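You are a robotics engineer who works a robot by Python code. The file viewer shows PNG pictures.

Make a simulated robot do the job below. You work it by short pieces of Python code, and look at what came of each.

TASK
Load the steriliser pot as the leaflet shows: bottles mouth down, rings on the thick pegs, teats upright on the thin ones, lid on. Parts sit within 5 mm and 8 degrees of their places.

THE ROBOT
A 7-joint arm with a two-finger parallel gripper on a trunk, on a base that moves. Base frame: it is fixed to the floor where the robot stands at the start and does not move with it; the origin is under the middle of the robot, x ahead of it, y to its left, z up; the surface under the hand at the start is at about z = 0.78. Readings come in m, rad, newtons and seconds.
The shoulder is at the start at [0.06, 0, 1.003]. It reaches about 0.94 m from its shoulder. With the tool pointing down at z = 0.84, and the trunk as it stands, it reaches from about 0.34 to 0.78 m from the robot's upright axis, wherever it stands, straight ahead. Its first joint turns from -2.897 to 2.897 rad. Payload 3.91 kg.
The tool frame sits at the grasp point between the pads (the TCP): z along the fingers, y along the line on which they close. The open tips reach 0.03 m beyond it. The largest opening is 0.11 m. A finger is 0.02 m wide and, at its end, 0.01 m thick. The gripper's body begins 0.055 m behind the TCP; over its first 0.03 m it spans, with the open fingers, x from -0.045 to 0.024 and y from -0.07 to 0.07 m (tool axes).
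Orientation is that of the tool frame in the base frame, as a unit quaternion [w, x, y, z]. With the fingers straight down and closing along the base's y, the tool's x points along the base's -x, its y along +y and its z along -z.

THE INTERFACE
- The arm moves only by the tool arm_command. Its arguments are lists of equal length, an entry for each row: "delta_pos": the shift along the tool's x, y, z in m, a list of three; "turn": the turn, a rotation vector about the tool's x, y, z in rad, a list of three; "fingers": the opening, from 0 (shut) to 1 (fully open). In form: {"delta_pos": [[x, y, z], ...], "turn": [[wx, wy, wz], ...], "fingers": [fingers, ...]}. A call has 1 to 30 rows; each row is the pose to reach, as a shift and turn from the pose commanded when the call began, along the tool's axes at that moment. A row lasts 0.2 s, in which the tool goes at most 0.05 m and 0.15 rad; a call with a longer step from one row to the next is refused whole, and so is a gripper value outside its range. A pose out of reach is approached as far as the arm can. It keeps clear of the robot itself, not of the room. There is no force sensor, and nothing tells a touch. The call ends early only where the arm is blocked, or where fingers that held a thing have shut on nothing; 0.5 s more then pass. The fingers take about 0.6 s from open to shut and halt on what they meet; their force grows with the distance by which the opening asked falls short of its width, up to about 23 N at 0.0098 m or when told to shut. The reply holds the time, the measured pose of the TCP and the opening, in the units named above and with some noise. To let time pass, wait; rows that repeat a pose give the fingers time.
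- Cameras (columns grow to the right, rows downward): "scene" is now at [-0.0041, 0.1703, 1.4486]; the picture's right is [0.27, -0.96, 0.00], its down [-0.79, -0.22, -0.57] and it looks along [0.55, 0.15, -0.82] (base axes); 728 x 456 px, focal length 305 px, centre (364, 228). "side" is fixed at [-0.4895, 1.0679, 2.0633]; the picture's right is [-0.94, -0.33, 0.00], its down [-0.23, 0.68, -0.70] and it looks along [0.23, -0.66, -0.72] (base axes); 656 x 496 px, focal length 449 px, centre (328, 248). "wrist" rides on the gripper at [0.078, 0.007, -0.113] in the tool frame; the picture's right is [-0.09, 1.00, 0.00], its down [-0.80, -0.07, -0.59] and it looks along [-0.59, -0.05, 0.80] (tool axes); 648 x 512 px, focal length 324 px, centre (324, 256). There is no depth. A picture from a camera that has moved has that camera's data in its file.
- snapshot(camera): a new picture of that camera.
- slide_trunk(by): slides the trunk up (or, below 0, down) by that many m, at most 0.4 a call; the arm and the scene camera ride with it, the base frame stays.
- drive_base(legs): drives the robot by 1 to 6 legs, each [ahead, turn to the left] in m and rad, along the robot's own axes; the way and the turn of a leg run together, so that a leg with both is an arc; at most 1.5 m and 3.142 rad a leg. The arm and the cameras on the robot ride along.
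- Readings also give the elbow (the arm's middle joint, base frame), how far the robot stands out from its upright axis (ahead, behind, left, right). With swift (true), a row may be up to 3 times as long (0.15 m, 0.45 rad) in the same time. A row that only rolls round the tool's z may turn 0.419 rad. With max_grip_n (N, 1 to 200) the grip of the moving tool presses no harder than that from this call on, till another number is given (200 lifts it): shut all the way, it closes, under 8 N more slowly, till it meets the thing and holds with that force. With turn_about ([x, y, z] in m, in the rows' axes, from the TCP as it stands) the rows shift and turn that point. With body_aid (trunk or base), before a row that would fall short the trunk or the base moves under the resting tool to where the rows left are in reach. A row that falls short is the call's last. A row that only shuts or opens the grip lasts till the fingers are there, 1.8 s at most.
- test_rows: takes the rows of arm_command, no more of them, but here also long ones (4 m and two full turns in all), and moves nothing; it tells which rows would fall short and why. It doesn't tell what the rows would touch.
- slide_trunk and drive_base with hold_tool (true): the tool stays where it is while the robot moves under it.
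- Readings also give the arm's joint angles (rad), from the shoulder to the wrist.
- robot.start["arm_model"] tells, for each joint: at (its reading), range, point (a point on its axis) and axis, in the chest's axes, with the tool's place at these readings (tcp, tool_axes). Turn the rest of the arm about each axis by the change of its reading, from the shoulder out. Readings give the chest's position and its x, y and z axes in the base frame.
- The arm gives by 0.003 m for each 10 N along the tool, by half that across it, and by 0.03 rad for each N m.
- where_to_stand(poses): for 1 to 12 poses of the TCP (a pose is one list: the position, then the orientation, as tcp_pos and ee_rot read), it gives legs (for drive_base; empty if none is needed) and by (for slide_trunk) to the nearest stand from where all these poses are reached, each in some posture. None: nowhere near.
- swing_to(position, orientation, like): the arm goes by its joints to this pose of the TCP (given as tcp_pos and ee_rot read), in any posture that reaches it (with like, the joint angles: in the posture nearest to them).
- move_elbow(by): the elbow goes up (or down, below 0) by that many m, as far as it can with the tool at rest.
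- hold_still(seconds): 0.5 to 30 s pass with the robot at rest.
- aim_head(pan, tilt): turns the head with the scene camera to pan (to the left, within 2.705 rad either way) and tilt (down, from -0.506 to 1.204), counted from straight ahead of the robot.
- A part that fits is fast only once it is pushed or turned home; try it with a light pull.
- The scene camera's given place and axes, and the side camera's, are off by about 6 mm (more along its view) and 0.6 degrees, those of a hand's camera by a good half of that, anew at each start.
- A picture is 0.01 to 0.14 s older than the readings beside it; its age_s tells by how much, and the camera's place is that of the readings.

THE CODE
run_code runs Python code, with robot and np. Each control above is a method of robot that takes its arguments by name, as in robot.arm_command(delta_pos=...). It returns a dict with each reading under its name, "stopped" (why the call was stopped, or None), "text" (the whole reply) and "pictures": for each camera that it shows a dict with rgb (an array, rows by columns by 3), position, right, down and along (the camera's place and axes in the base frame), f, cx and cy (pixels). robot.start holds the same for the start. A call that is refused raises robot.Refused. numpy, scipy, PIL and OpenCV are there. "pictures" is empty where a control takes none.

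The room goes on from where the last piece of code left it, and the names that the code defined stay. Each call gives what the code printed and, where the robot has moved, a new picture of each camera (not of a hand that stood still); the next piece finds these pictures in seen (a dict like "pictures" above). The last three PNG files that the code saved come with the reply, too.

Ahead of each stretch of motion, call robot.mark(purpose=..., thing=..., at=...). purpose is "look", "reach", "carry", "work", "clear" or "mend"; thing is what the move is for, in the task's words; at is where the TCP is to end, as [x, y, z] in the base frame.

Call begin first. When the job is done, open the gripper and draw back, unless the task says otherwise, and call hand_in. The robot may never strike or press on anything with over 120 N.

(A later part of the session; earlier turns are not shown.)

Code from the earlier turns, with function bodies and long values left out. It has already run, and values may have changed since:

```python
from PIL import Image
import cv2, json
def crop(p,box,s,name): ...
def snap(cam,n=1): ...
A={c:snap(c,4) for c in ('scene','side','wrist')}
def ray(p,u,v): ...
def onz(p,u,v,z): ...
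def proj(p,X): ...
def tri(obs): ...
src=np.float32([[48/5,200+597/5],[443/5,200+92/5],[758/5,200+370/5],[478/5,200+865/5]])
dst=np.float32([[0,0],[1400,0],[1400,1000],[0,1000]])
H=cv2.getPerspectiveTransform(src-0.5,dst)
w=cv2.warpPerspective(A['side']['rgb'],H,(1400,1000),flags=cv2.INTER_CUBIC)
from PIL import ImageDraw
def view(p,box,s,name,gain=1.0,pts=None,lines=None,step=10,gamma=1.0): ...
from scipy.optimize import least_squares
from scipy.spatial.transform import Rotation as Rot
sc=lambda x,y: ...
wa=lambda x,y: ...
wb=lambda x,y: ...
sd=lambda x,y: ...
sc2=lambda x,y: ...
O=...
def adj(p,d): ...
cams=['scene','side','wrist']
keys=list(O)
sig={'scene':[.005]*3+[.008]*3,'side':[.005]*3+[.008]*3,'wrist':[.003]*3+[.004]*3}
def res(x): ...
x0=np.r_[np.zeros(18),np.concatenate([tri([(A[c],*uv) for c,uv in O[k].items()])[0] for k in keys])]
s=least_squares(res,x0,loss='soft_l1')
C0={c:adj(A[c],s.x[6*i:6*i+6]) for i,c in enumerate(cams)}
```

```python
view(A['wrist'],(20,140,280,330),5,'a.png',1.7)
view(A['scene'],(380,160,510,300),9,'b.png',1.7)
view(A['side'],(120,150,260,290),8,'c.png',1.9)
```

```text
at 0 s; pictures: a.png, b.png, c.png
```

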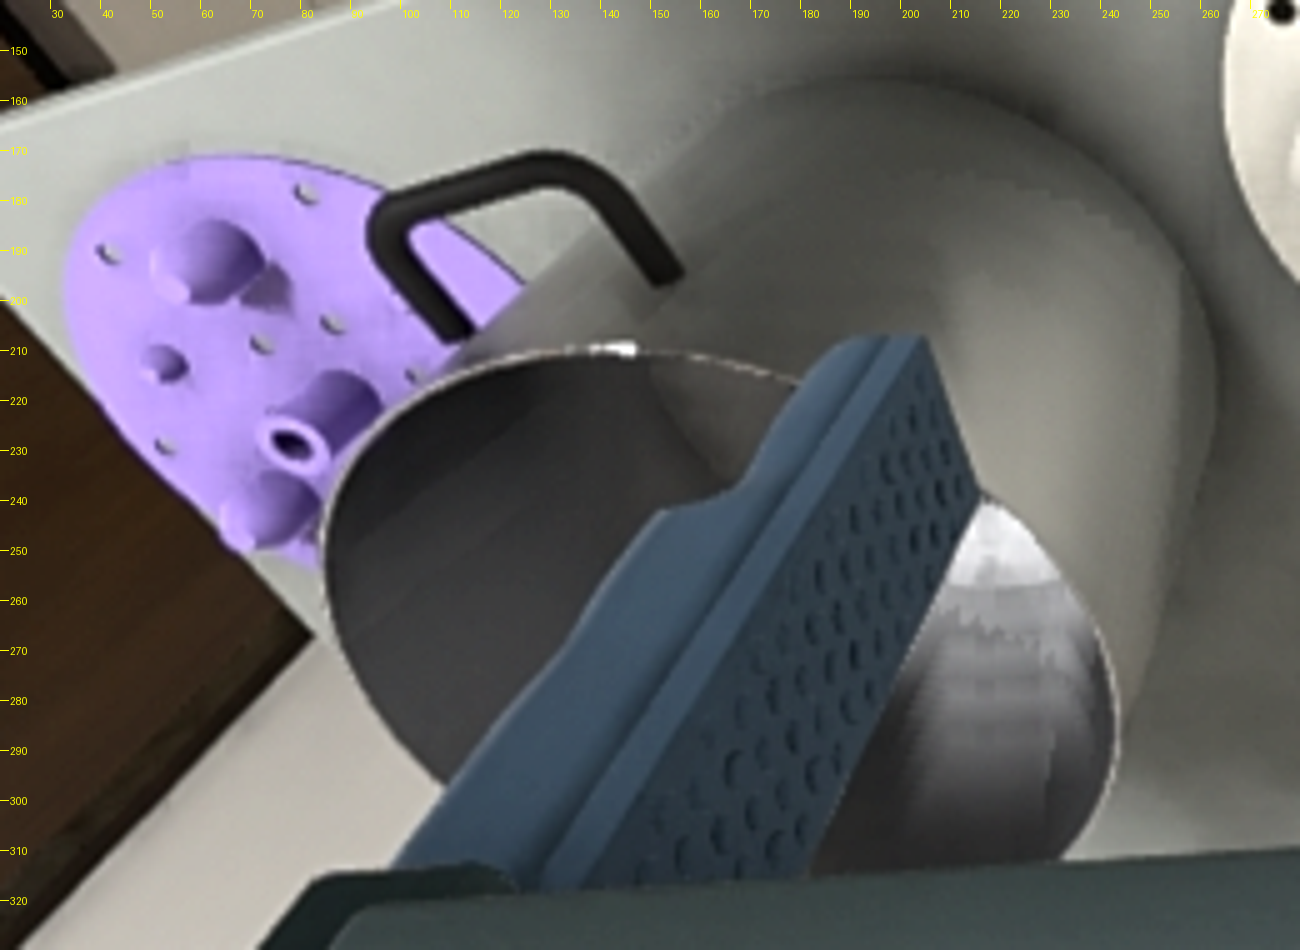

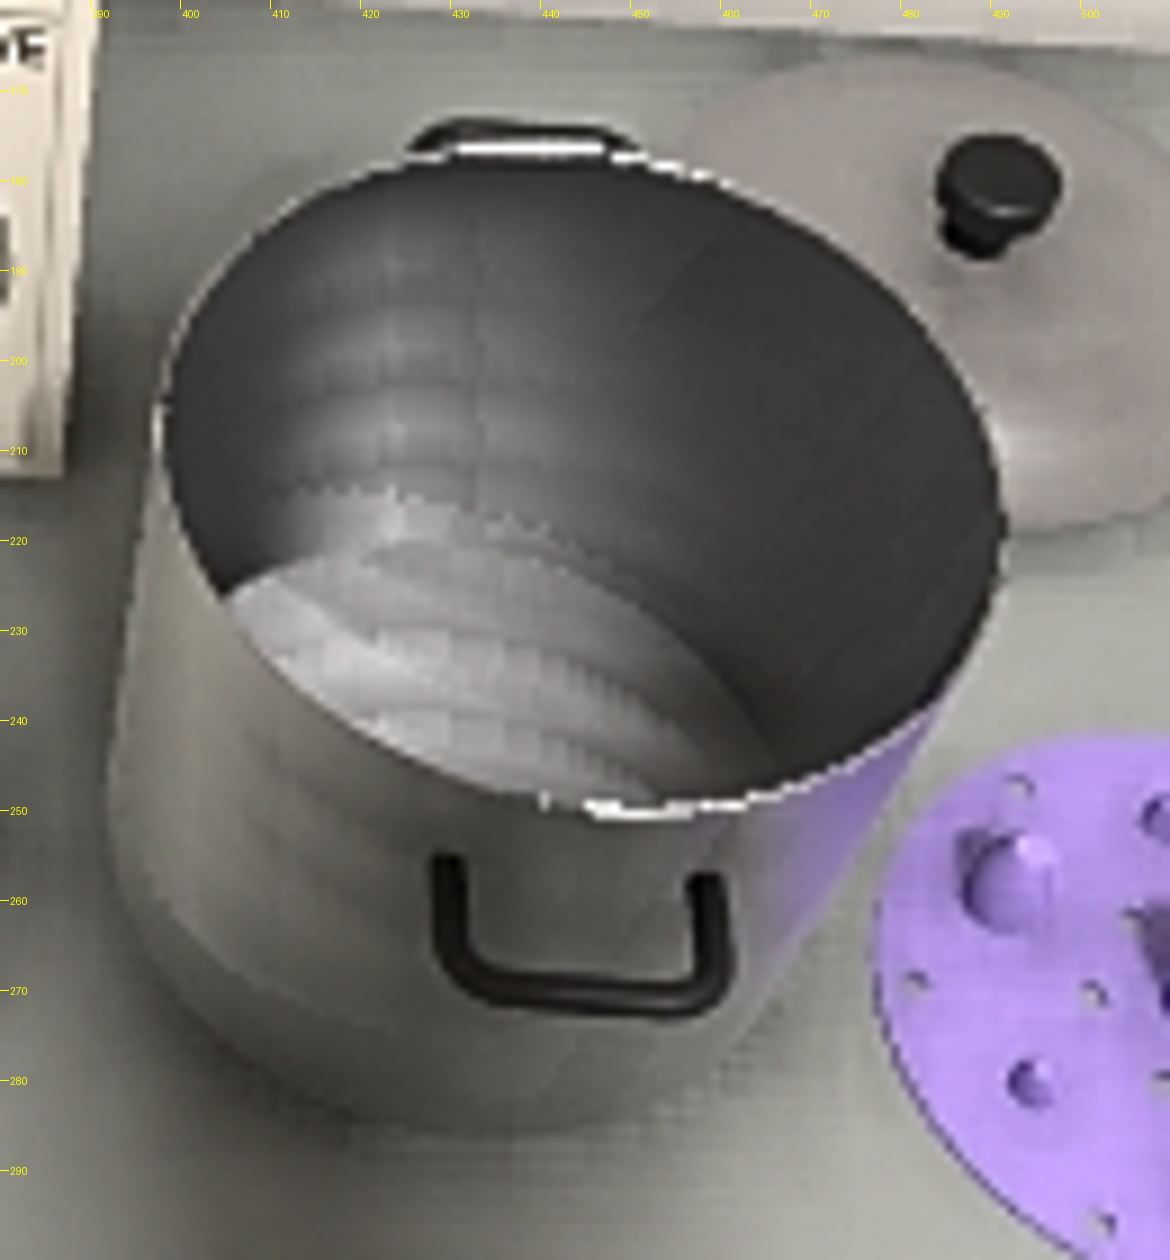

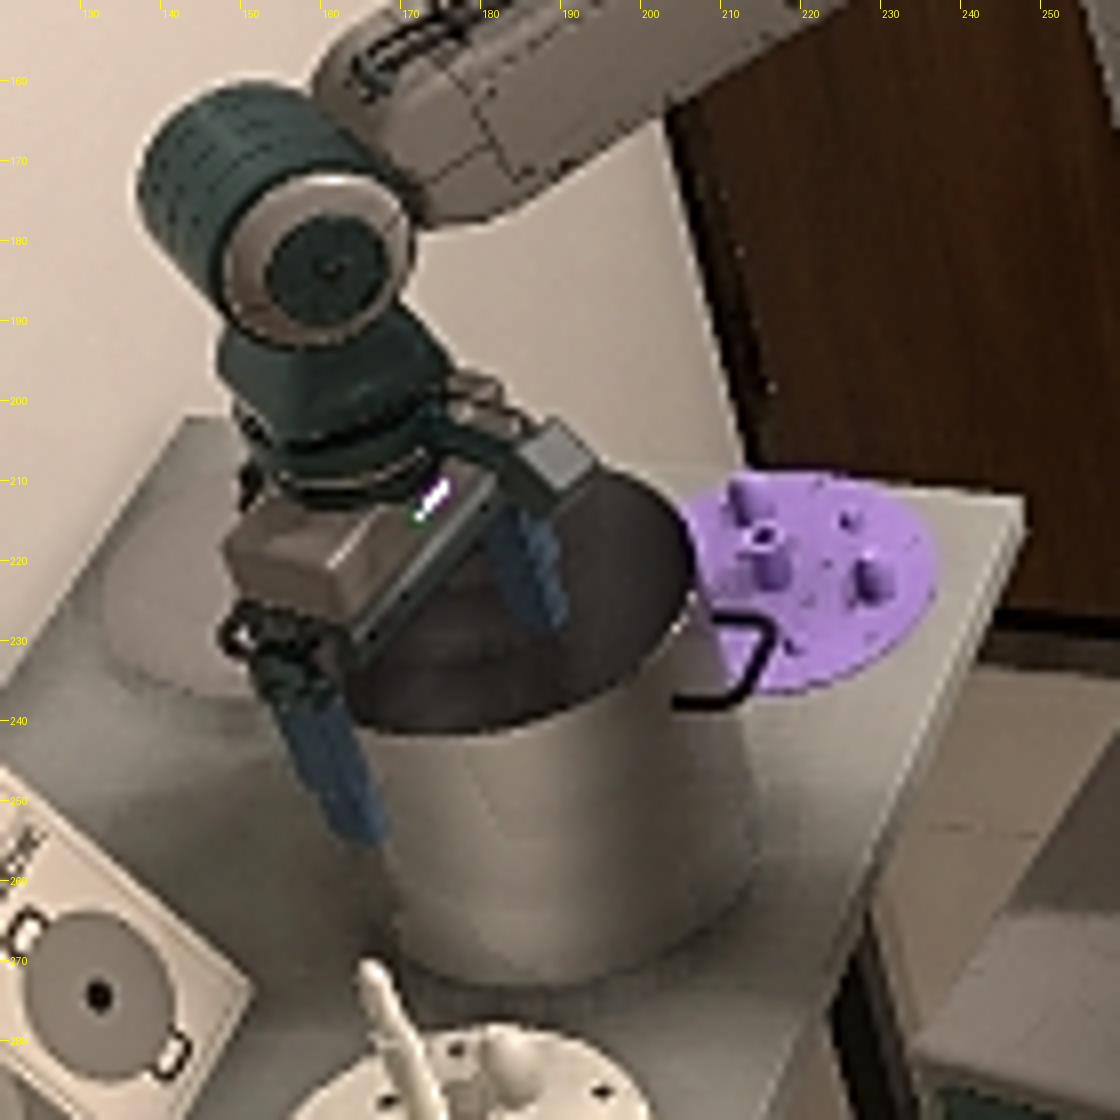

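```python
wc=lambda x,y:(20+x/5,140+y/5); s3=lambda x,y:(380+x/9,160+y/9); sd2=lambda x,y:(120+x/8,150+y/8)
CIR={'rim':dict(
 wrist=[wc(*q) for q in [(322,550),(345,465),(420,392),(520,356),(620,349),(720,361),(795,381),(1000,507),(1062,578),(1103,650),(1118,730),(1100,805),(1065,855),(345,660),(400,740)]],
 scene=[s3(*q) for q in [(157,425),(185,320),(280,215),(400,166),(520,148),(660,166),(800,222),(930,335),(1003,520),(975,640),(850,765),(740,805),(630,812),(545,801),(400,752),(280,673),(200,565)]],
 side=[sd2(*q) for q in [(370,727),(460,736),(560,712),(640,665),(680,622),(697,560),(680,510),(620,472)]]),
'plate':dict(wrist=[wa(*q) for q in [(116,610),(600,137),(1085,610),(600,1090),(250,287),(950,287),(250,940),(940,950)]],
 scene=[sc(*q) for q in [(887,605),(1397,595),(1130,824),(1170,374)]],side=[sd(*q) for q in [(423,660),(733,592),(545,741),(615,497)]]),
'tray':dict(scene=[sc2(*q) for q in [(681,750),(860,568),(1203,855),(1010,1024),(1100,652),(780,925)]],
 wrist=[wc(*q) for q in [(62,290),(230,155),(100,195),(380,188),(520,283),(130,445)]],side=[sd2(*q) for q in [(938,560),(790,468),(780,692),(880,655)]]),
'B1':dict(wrist=[wb(*q) for q in [(924,345),(1216,195),(1010,424),(1140,121)]],scene=[sc(*q) for q in [(30,560),(135,477),(203,528),(95,617)]]),
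'B2':dict(wrist=[wb(*q) for q in [(866,695),(1121,595),(945,762),(1040,527)]],scene=[sc(*q) for q in [(127,365),(225,288),(285,337),(185,415)]]),
}
def circres(p,uvs,c,r):
    out=[]
    for uv in uvs:
        X=onz(p,*uv,c[2]);d=X-c;Y=c+d/np.linalg.norm(d)*r
        # signed px distance to the projected circle
        t=np.array([-d[1],d[0],0]);a=proj(p,Y);b=proj(p,Y+t*1e-3)-a;n=np.array([b[1],-b[0]]);n/=np.linalg.norm(n)
        out.append((np.array(uv)-a)@n)
    return out
def fitc(obs,x0):
    f=lambda x:np.concatenate([circres(p,uvs,x[:3],x[3]) for p,uvs in obs])
    s=least_squares(f,x0,loss='soft_l1',f_scale=.5,x_scale=.01);return s.x,np.sqrt(np.mean(s.fun**2))
init={'rim':[.39,.1,.96,.1],'plate':[.345,.32,.797,.09],'tray':[.41,-.085,.785,.09],'B1':[.228,.606,.888,.027],'B2':[.3,.62,.888,.027]}
for k,o in CIR.items():
    x,e=fitc([(C0[c],u) for c,u in o.items()],init[k]);print(k,x.round(4),e)
for q in [(990,270),(690,45),(820,412),(535,115)]: print(onz(C0['scene'],*sc2(*q),0.79).round(4))
for z in (.82,.83,.84): print(onz(C0['scene'],*s3(1000,175),z).round(4))
print('leaflet',tri([(C0['scene'],170+170/3.5,70+48/3.5),(C0['side'],48/5,200+597/5),(C0['wrist'],1407/2.2,870/2.2)]),tri([(C0['scene'],170+759/3.5,70+497/3.5),(C0['side'],758/5,200+370/5),(C0['wrist'],642/2.2,548/2.2)]))
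print(tri([(C0['side'],478/5,200+865/5),(C0['wrist'],1195/2.2,425/2.2)]))
print('cam box',tri([(C0['side'],*sd2(558,452)),(C0['scene'],170+185/3.5,70+250/3.5)]))
```

```text
rim [0.417  0.1146 0.951  0.0948] 0.37330344828129003
plate [0.3473 0.3204 0.7955 0.0891] 0.2779888914721841
tray [ 0.4149 -0.0885  0.7813  0.0864] 0.27406701560449587
B1 [0.2297 0.6083 0.8853 0.0257] 0.19119580588775464
B2 [0.3009 0.6186 0.8888 0.0254] 0.16844748160448936
[ 0.6487 -0.1059  0.79  ]
[0.747  0.0171 0.79  ]
[ 0.5586 -0.0425  0.79  ]
[0.6874 0.0776 0.79  ]
[ 0.6696 -0.0129  0.82  ]
[ 0.6589 -0.0101  0.83  ]
[ 0.6483 -0.0072  0.84  ]
leaflet (array([0.57313633, 0.6825318 , 1.04890881]), [array([0.9, 0.8]), array([-0.4, -0.3]), array([2.2, 0.1])]) (array([0.50556949, 0.24666471, 0.7849889 ]), [array([-0.1,  0.8]), array([-0.2, -0.2]), array([0.2, 0.6])])
(array([0.42498296, 0.65650706, 0.79546062]), [array([-0.3, -0.1]), array([-0.1, -0.6])])
cam box (array([0.16063674, 0.33237764, 1.28349188]), [array([-0.3, -0.3]), array([-0.2,  1.3])])
at 0 s; pictures: none, as the robot has not moved
```

```python
rs=[robot.snapshot(camera='wrist') for i in range(8)]
print(rs[0].keys()); print(rs[0]['text'])
for r in rs:
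    p=r['pictures']['wrist']; print(r.get('tcp_pos'),r.get('ee_rot'),p['position'],p['along'],p['right'])
R0=np.diag([-1.,1,-1])
def Ryaw(a): return Rot.from_euler('z',a,degrees=True).as_matrix()@R0
def quat(R):
    q=Rot.from_matrix(R).as_quat();return [q[3],q[0],q[1],q[2]]
cmd=dict(p=np.array([0.253,0.3254,1.1483]),R=R0.copy(),f=1.0,yaw=0.)
def torows(Ps,Rs,Fs):
    return dict(delta_pos=[(cmd['R'].T@(np.array(p)-cmd['p'])).tolist() for p in Ps],turn=[Rot.from_matrix(cmd['R'].T@R).as_rotvec().tolist() for R in Rs],fingers=[float(f) for f in Fs])
def test(W):
    r=robot.test_rows(**torows([w[:3] for w in W],[Ryaw(w[3]) for w in W],[cmd['f']]*len(W)));print(r['text'])
test([[.347,.32,1.0,10],[.347,.32,.93,10],[.347,.32,1.12,10],[.417,.115,1.12,-10],[.417,.115,.93,-10],[.417,.115,1.02,-10],[.228,.606,.97,10],[.228,.606,.89,10],[.228,.606,1.02,10],[.40,.063,1.1,70],[.40,.063,.9,70],[.40,.063,1.02,70],[.375,.635,.97,10],[.375,.635,.89,10],[.375,.635,.97,10],[.38,.157,1.1,-50],[.38,.157,.9,-50],[.38,.157,1.02,-50],[.415,-.088,1.02,0],[.415,-.088,.82,0],[.415,-.088,1.02,0],[.66,-.01,1.0,0],[.66,-.01,.84,0]])
```

```text
dict_keys(['stopped', 'text', 'taken', 'pictures'])
taken
None None [0.1752 0.3342 1.2616] [ 0.5917 -0.052  -0.8045] [0.0904 0.9959 0.0021]
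None None [0.1752 0.3342 1.2616] [ 0.5917 -0.052  -0.8045] [0.0904 0.9959 0.0021]
None None [0.1752 0.3342 1.2616] [ 0.5917 -0.052  -0.8045] [0.0904 0.9959 0.0021]
None None [0.1752 0.3342 1.2616] [ 0.5917 -0.052  -0.8045] [0.0904 0.9959 0.0021]
None None [0.1752 0.3342 1.2616] [ 0.5917 -0.052  -0.8045] [0.0904 0.9959 0.0021]
None None [0.1752 0.3342 1.2616] [ 0.5917 -0.052  -0.8045] [0.0904 0.9959 0.0021]
None None [0.1752 0.3342 1.2616] [ 0.5917 -0.052  -0.8045] [0.0904 0.9959 0.0021]
None None [0.1752 0.3342 1.2616] [ 0.5917 -0.052  -0.8045] [0.0904 0.9959 0.0021]
Traceback (most recent call last):
  File "code7", line 15, in <module>
    test([[.347,.32,1.0,10],[.347,.32,.93,10],[.347,.32,1.12,10],[.417,.115,1.12,-10],[.417,.115,.93,-10],[.417,.115,1.02,-10],[.228,.606,.97,10],[.228,.606,.89,10],[.228,.606,1.02,10],[.40,.063,1.1,70],[.40,.063,.9,70],[.40,.063,1.02,70],[.375,.635,.97,10],[.375,.635,.89,10],[.375,.635,.97,10],[.38,.157,1.1,-50],[.38,.157,.9,-50],[.38,.157,1.02,-50],[.415,-.088,1.02,0],[.415,-.088,.82,0],[.415,-.088,1.02,0],[.66,-.01,1.0,0],[.66,-.01,.84,0]])
    ~~~~^^^^^^^^^^^^^^^^^^^^^^^^^^^^^^^^^^^^^^^^^^^^^^^^^^^^^^^^^^^^^^^^^^^^^^^^^^^^^^^^^^^^^^^^^^^^^^^^^^^^^^^^^^^^^^^^^^^^^^^^^^^^^^^^^^^^^^^^^^^^^^^^^^^^^^^^^^^^^^^^^^^^^^^^^^^^^^^^^^^^^^^^^^^^^^^^^^^^^^^^^^^^^^^^^^^^^^^^^^^^^^^^^^^^^^^^^^^^^^^^^^^^^^^^^^^^^^^^^^^^^^^^^^^^^^^^^^^^^^^^^^^^^^^^^^^^^^^^^^^^^^^^^^^^^^^^^^^^^^^^^^^^^^^^^^^^^^^^^^^^^^^^^^^^^^^^^^^^^^^^^^^^^^^^^^^^^^^^^^^^^^^^^^^^^^^^^^^^^^^^^^^^^^^^^^^^^^^^^^^^^^^^^^^^^^^^^^^^^^^
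  File "code7", line 14, in test
    r=robot.test_rows(**torows([w[:3] for w in W],[Ryaw(w[3]) for w in W],[cmd['f']]*len(W)));print(r['text'])
Refused: row 18 goes too far
at 0 s; pictures: scene, wrist, side
```

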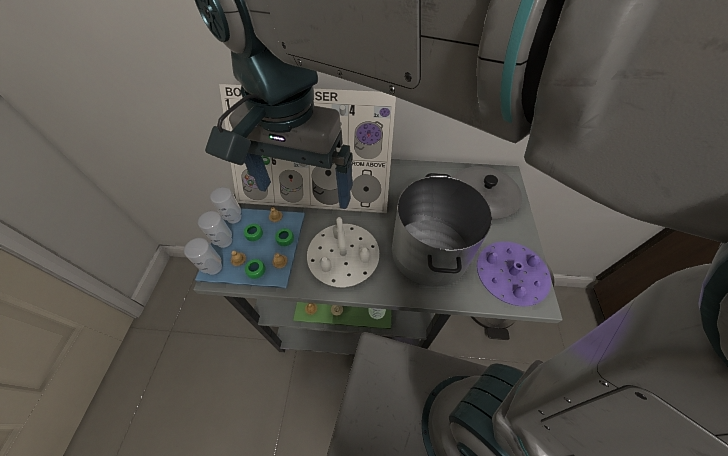

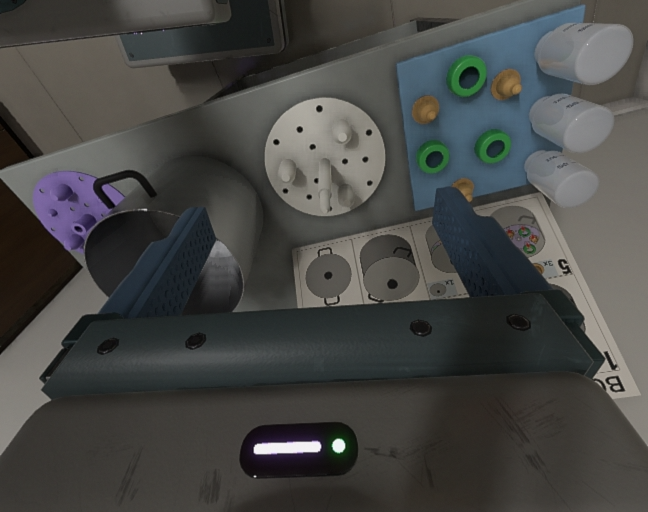

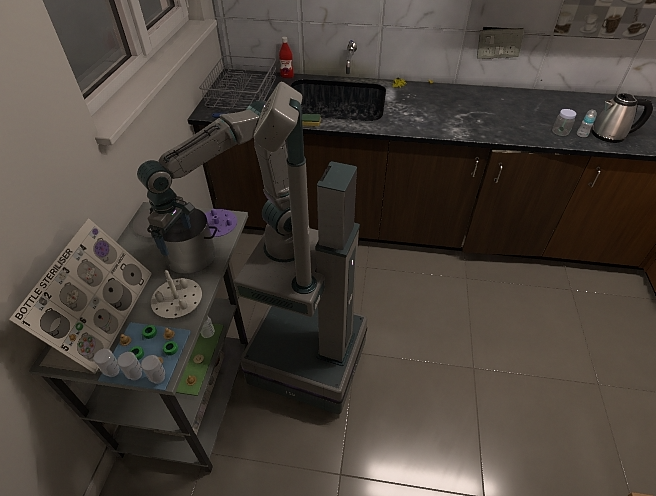

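```python
test([[.347,.32,1.0,10],[.347,.32,.93,10],[.347,.32,1.12,10],[.417,.115,1.12,-10],[.417,.115,.93,-10],[.417,.115,1.02,-10],[.228,.606,.97,10],[.228,.606,.89,10],[.228,.606,1.02,10],[.40,.063,1.1,70],[.40,.063,.9,70],[.40,.063,1.02,70]])
test([[.375,.635,.97,10],[.375,.635,.89,10],[.375,.635,.97,10],[.38,.157,1.1,-50],[.38,.157,.9,-50],[.38,.157,1.02,-50],[.415,-.088,1.02,0],[.415,-.088,.82,0],[.415,-.088,1.02,0],[.66,-.01,1.0,0],[.66,-.01,.84,0]])
def toolpts(T,p=None,R=None):
    return (cmd['p'] if p is None else p)+np.asarray(T)@(cmd['R'] if R is None else R).T
def fingerlines(pc,w,p=None,R=None):
    L=[]
    for s in (-1,1):
        L.append(proj(pc,toolpts([[.01,s*w/2,-.055],[.01,s*w/2,.03],[-.01,s*w/2,.03],[-.01,s*w/2,-.055]],p,R)))
    return L
view(A['wrist'],(80,170,600,350),2.8,'a.png',1.7,lines=fingerlines(A['wrist'],.11),step=20)
view(A['scene'],(195,90,365,220),8,'b.png',1.9,lines=fingerlines(C0['scene'],.11)+fingerlines(A['scene'],.11))
```

```text
every row is in reach
every row is in reach
at 0 s; pictures: scene, wrist, side, a.png, b.png
```

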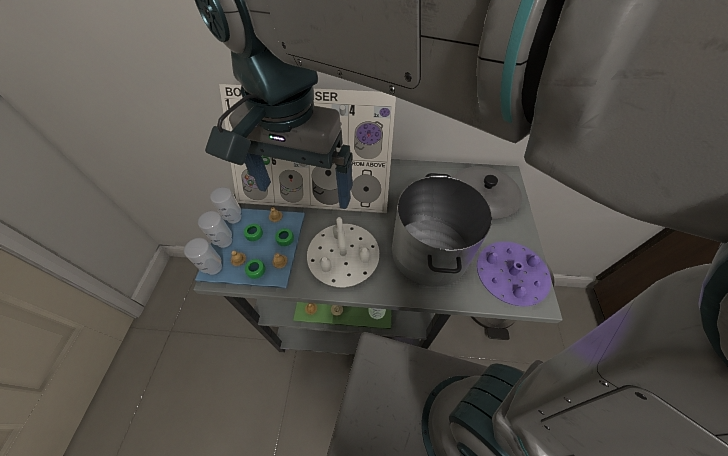

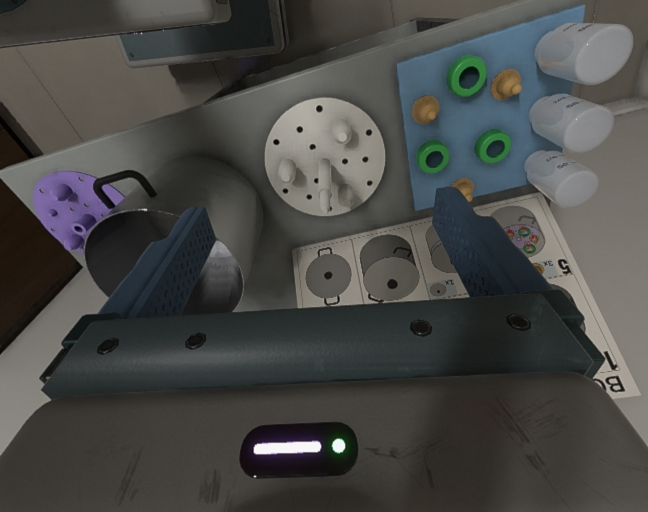

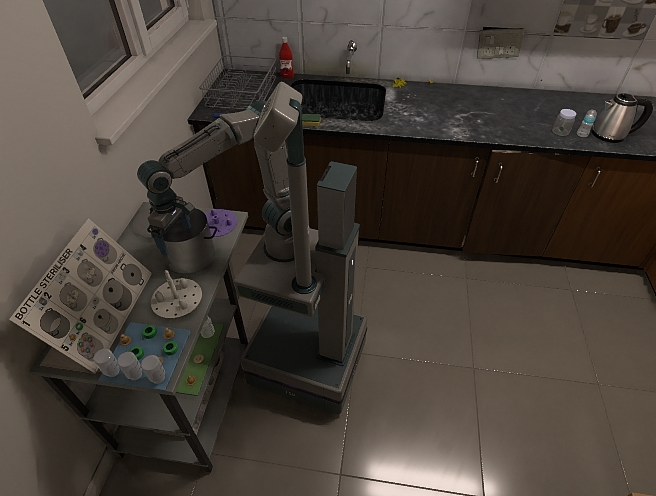

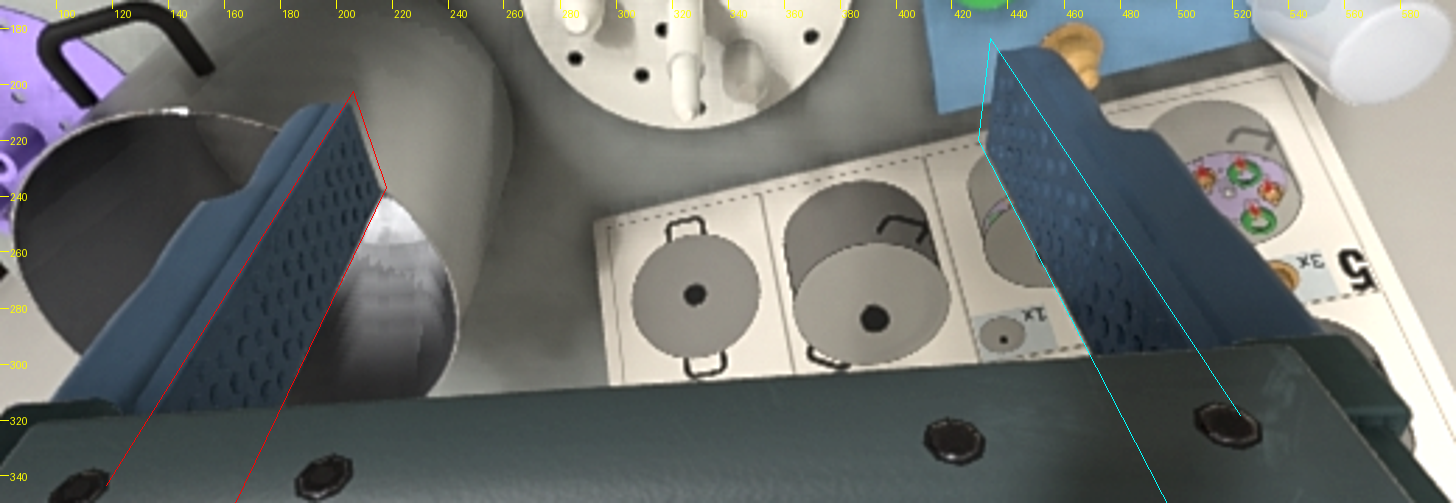

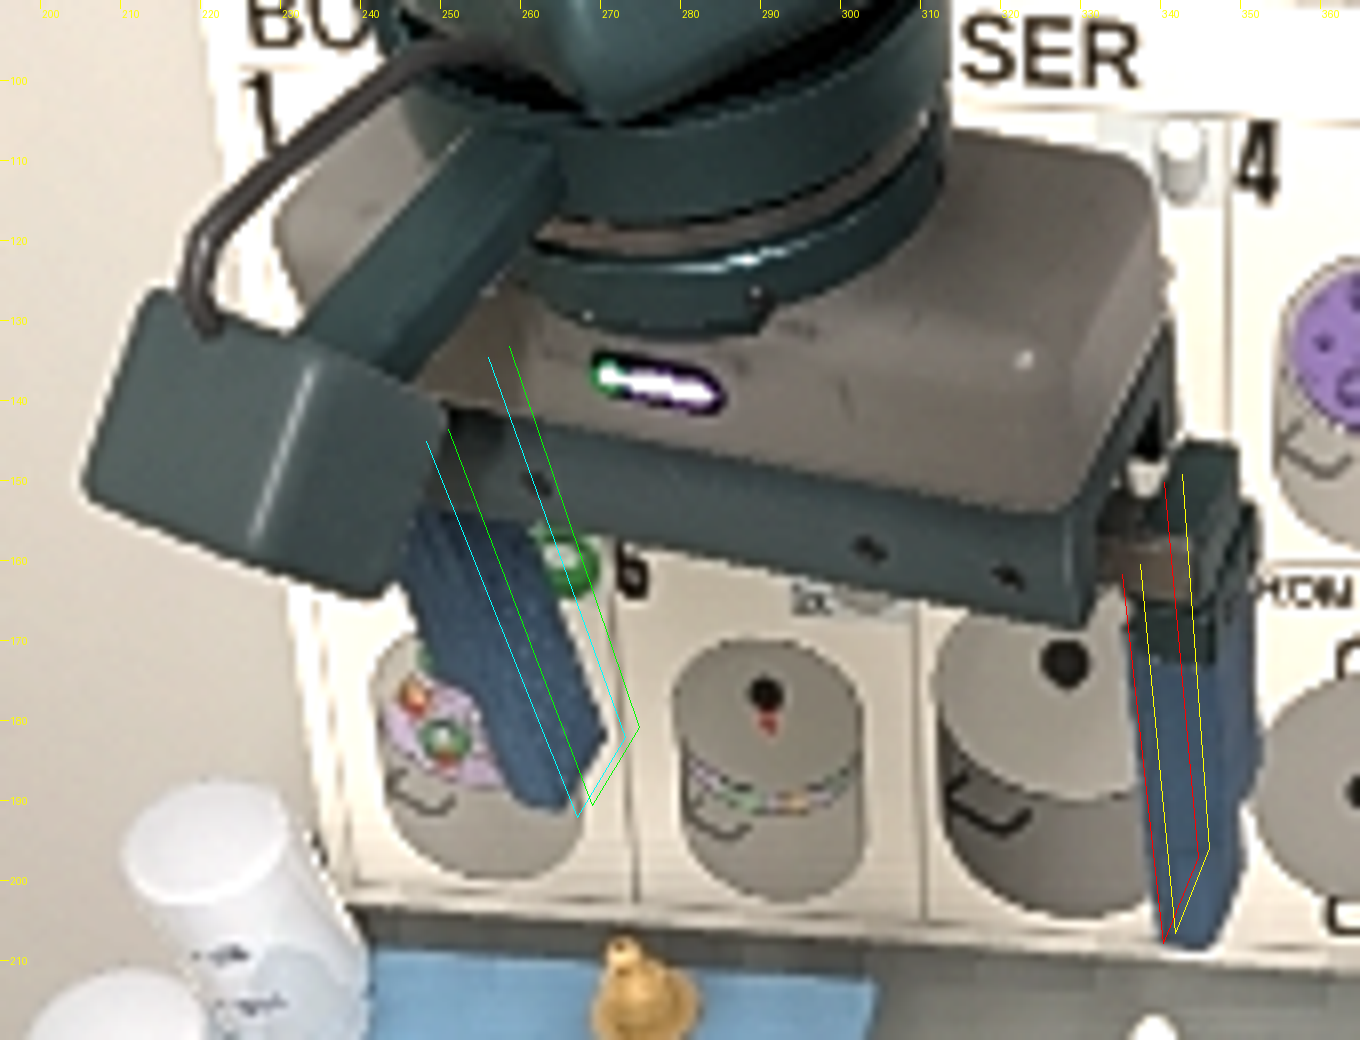

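```python
from scipy.interpolate import PchipInterpolator
VIEWS=[dict(name='start',r=robot.start,cmd=dict(cmd),pics=A)]
def plan(W,vmax=0.042,blend=0.04,fspan=(0.0,0.8),f=None,wmax=0.13,acc=0.016,nmin=3):
    """W: waypoints [x,y,z,yaw]; corners are rounded, speed is eased"""
    Q=np.array([list(cmd['p'])+[cmd['yaw']]]+[list(w) for w in W],float)
    pts=[Q[0]]
    for i in range(1,len(Q)-1):
        a,b,c=Q[i-1],Q[i],Q[i+1];la=np.linalg.norm((b-a)[:3]);lc=np.linalg.norm((c-b)[:3])
        bl=blend[i-1] if hasattr(blend,'__len__') else blend
        p0=b+(a-b)*min(bl/la,.5 if i>1 else 1);p2=b+(c-b)*min(bl/lc,.5 if i<len(Q)-2 else 1)
        for t in np.linspace(0,1,20): pts.append((1-t)**2*p0+2*t*(1-t)*b+t*t*p2)
    pts.append(Q[-1]);pts=np.array(pts)
    d=np.diff(pts,axis=0);ds=np.maximum(np.linalg.norm(d[:,:3],axis=1),np.abs(np.radians(d[:,3]))*vmax/wmax)+1e-9
    s=np.r_[0,np.cumsum(ds)];L=s[-1]
    n=nmin
    while True:
        k=np.arange(n);v=np.minimum(vmax,np.minimum((k+.6)*acc,(n-k-.6)*acc))
        if v.sum()>=L: break
        n+=1
    ss=np.cumsum(v)*L/v.sum()
    X=np.stack([np.interp(ss,s,pts[:,j]) for j in range(4)],1)
    f=cmd['f'] if f is None else f
    F=cmd['f']+(f-cmd['f'])*np.clip((ss/L-fspan[0])/(fspan[1]-fspan[0]),0,1)
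    return X,F
last=None
def run(X,F,**kw):
    global last
    for i in range(0,len(X),30):
        x=X[i:i+30];f=F[i:i+30]
        r=robot.arm_command(**torows(x[:,:3],[Ryaw(a) for a in x[:,3]],f),**kw);last=r
        cmd.update(p=x[-1,:3].copy(),R=Ryaw(x[-1,3]),yaw=x[-1,3],f=f[-1])
        if r['stopped']:
            print('STOPPED',r['text']);raise RuntimeError('stopped')
    q=r['ee_rot'];Rm=Rot.from_quat([*q[1:],q[0]]).as_matrix()
    print(len(X),'rows t',r['time'],'tcp',r['tcp_pos'],'err mm',((np.array(r['tcp_pos'])-cmd['p'])*1e3).round(1),'rot err deg',np.degrees(Rot.from_matrix(Rm@cmd['R'].T).as_rotvec()).round(2),'w',r['width'],'chest',r['chest position'])
    return r
def go(W,grip=None,**kw):
    X,F=plan(W,**kw);return run(X,F,**({} if grip is None else dict(max_grip_n=grip)))
def fingers(f,grip=None):
    return run(np.array([list(cmd['p'])+[cmd['yaw']]]),[f],**({} if grip is None else dict(max_grip_n=grip)))
def keep(name,n=3):
    v=dict(name=name,r=last,cmd=dict(cmd),pics={c:snap(c,n) for c in ('scene','side','wrist')});VIEWS.append(v);return v['pics']
robot.mark(purpose='reach',thing='white bottle rack',at=[0.347,0.320,0.935])
r=go([[.347,.320,1.04,10],[.347,.320,0.995,10]],f=0.4)
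print(r['text'])
V=keep('prerack')
```

```text
7 rows t 1.9 tcp [0.3471, 0.3203, 0.9938] err mm [ 0.1  0.3 -1.2] rot err deg [-0.22 -0.13 -0.02] w 0.0438 chest [-0.0001, 0.0015, 1.0024]
time: 1.9
tcp_pos: [0.3471, 0.3203, 0.9938]
ee_rot: [0.001, -0.087, 0.996, -0.002]
width: 0.0438
joint angles: [-0.873, 0.222, -0.037, 1.95, 0.007, 0.974, 0.658]
elbow: [0.1371, 0.0903, 1.3657]
joints allow a turn about the tool's z of: [2.443, -3.84]
trunk travel left (down, up): [-0.448, 0.162]
robot x, y, heading: [-0.0017, 0.0032, 0.005]
stands out: [0.405, 0.25, 0.38, 0.258]
chest position: [-0.0001, 0.0015, 1.0024]
chest axes: [[1.0, 0.0, 0.0], [0.0, 1.0, -0.0002], [0.0, 0.0002, 1.0]]
head pan, tilt: [0.271, 0.965]
at 2 s; pictures: scene, wrist, side
```

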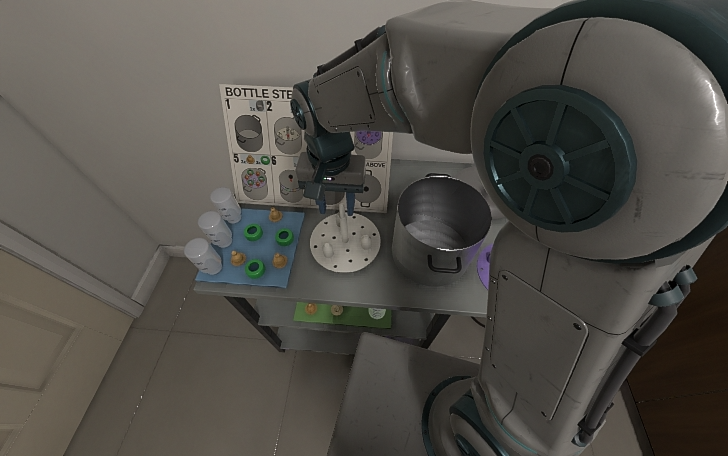

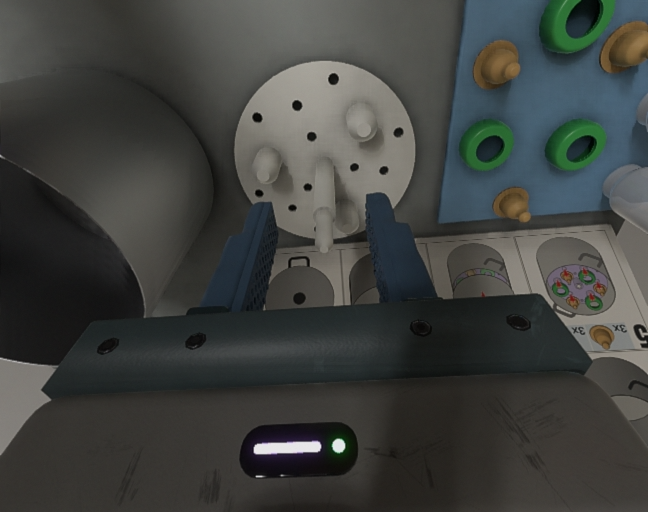

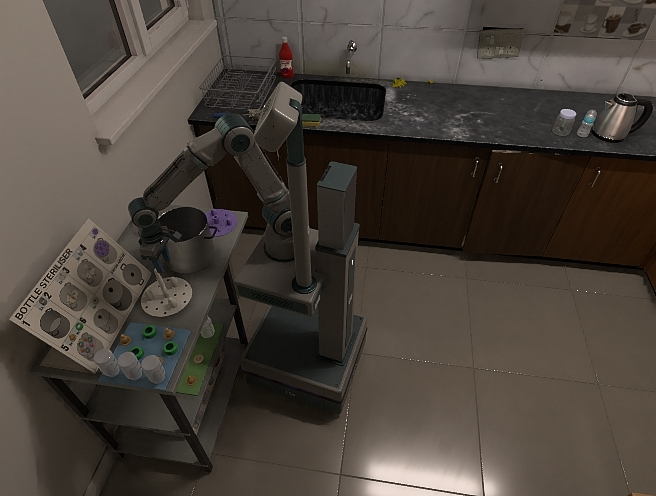

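```python
view(V['wrist'],(225,50,445,270),5.5,'a.png',1.5)
view(V['scene'],(290,170,400,290),10,'b.png',1.5)
d1=np.abs(V['side']['rgb'].astype(int)-A['side']['rgb']).clip(0,80)*3
im=np.hstack([V['side']['rgb'][195:400,80:260]*1.7,d1[195:400,80:260]]).clip(0,255).astype(np.uint8)
crop(im,(0,0,360,205),4,'c.png')
```

```text
at 2 s; pictures: a.png, b.png, c.png
```

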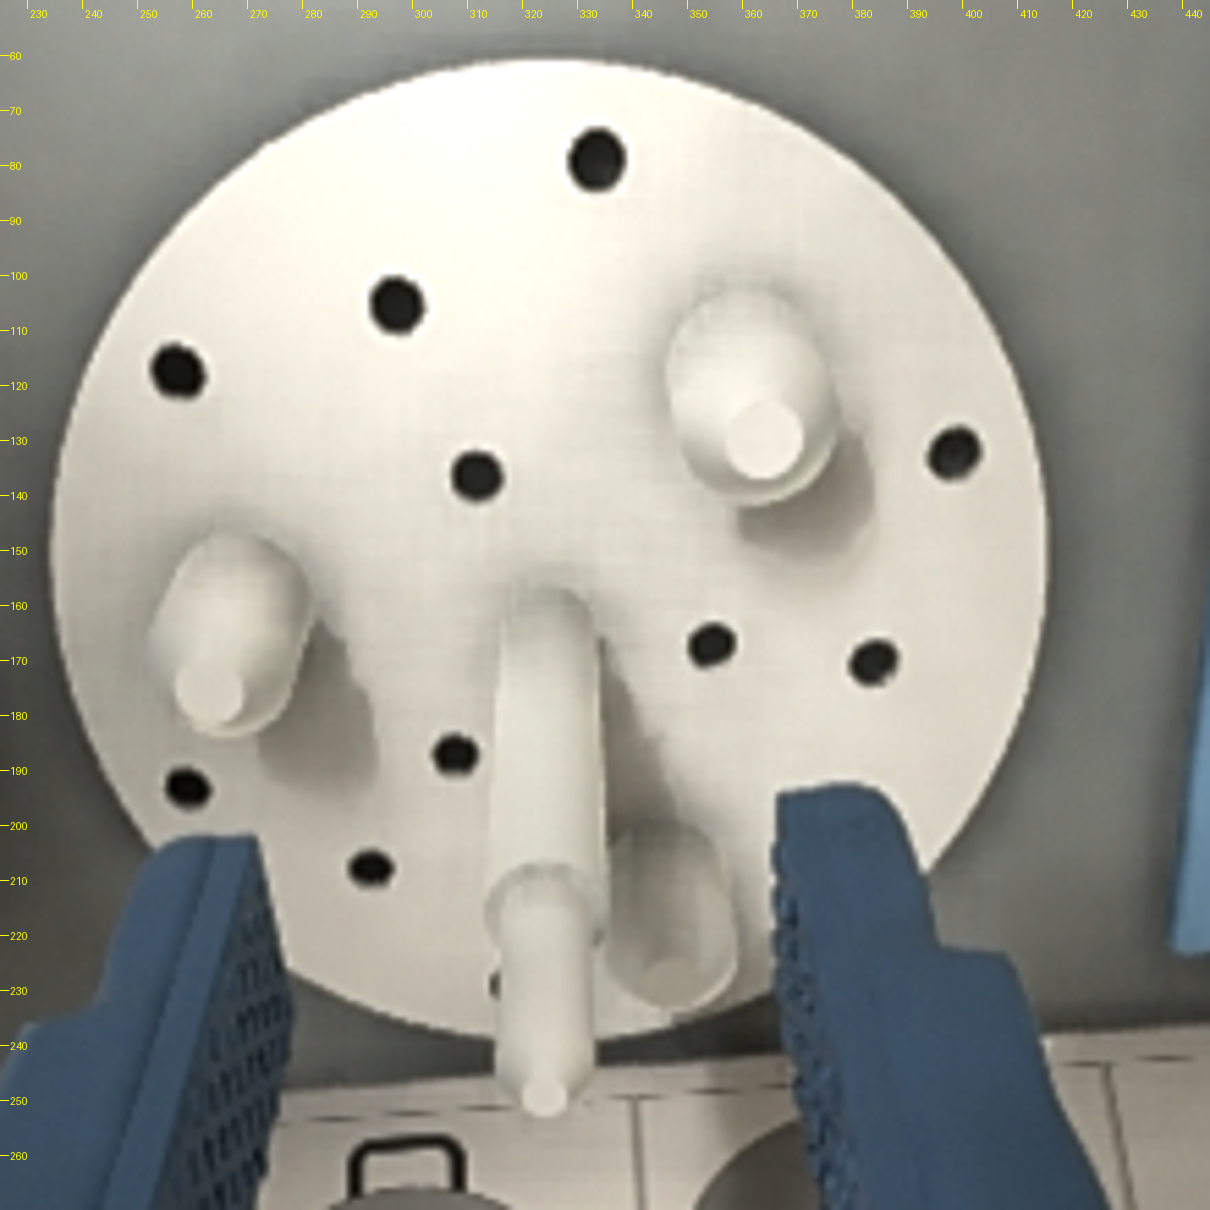

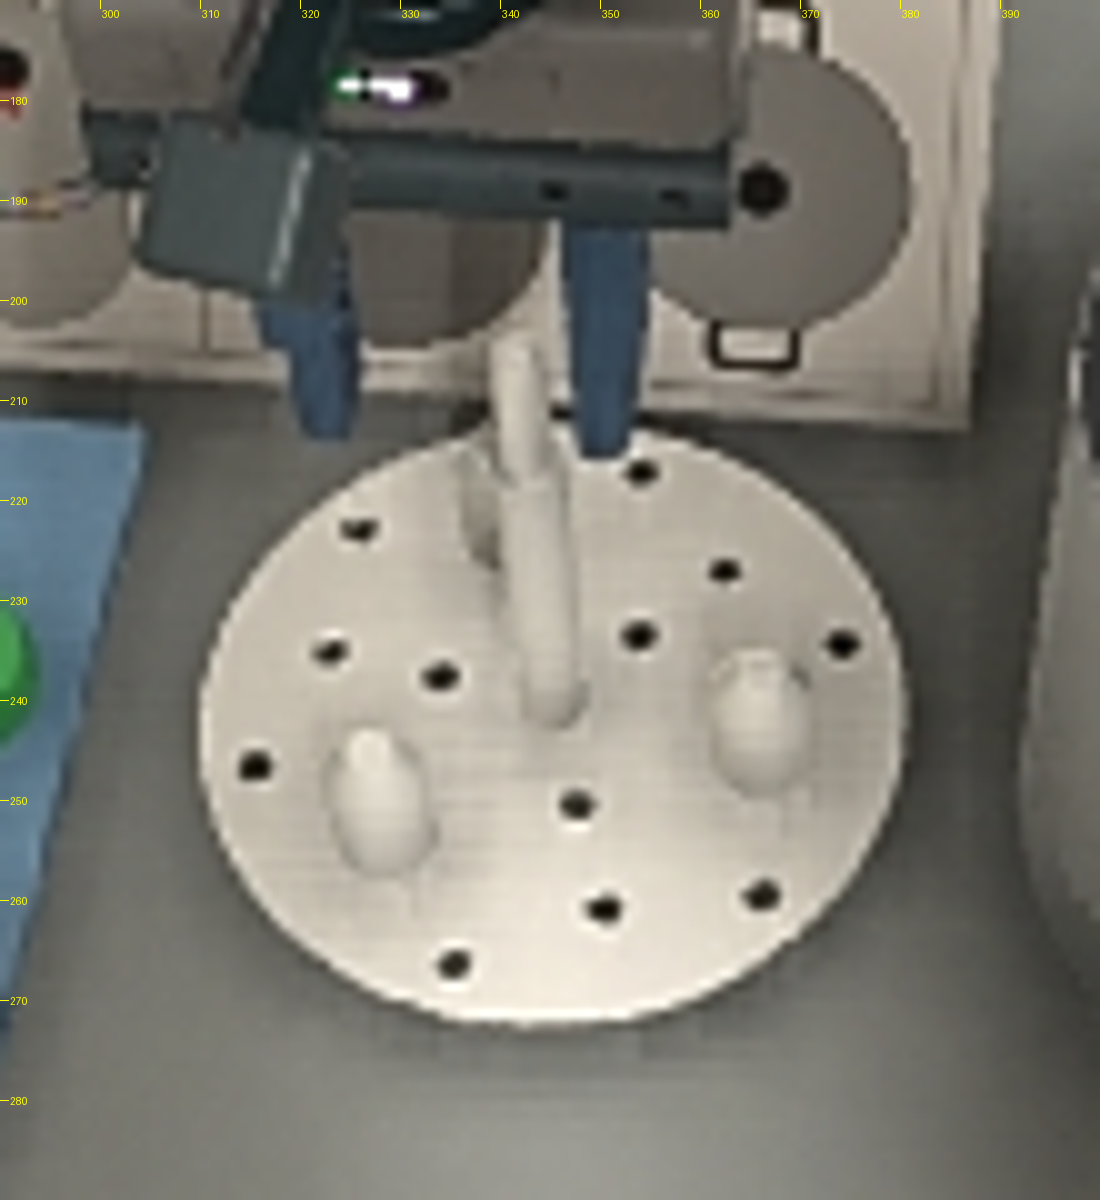

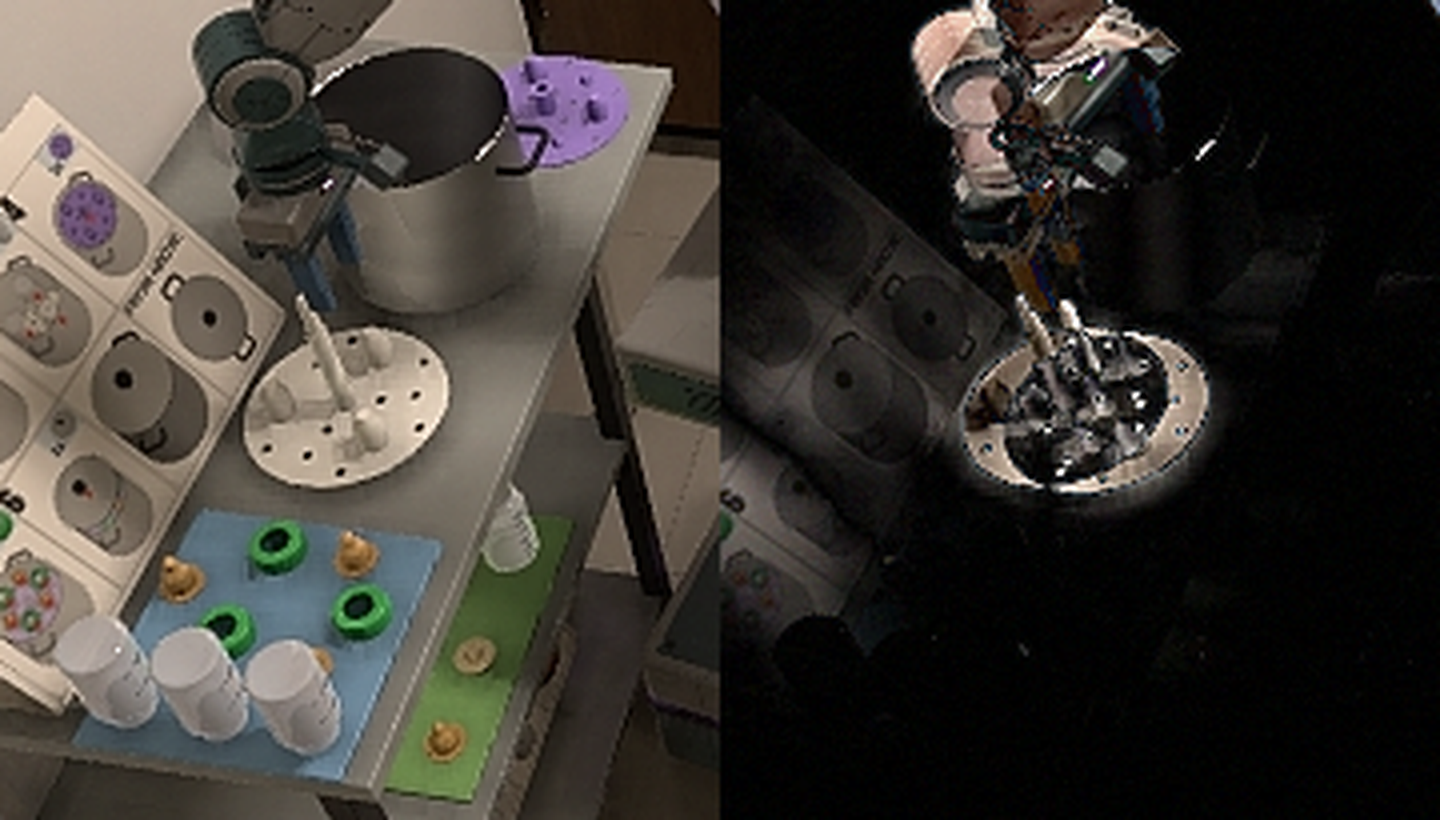

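```python
view(V['wrist'],(430,0,648,250),5.5,'a.png',1.6)
view(V['wrist'],(0,50,230,380),4,'b.png',2.0)
view(V['scene'],(215,80,400,215),8,'c.png',1.5)
```

```text
at 2 s; pictures: a.png, b.png, c.png
```

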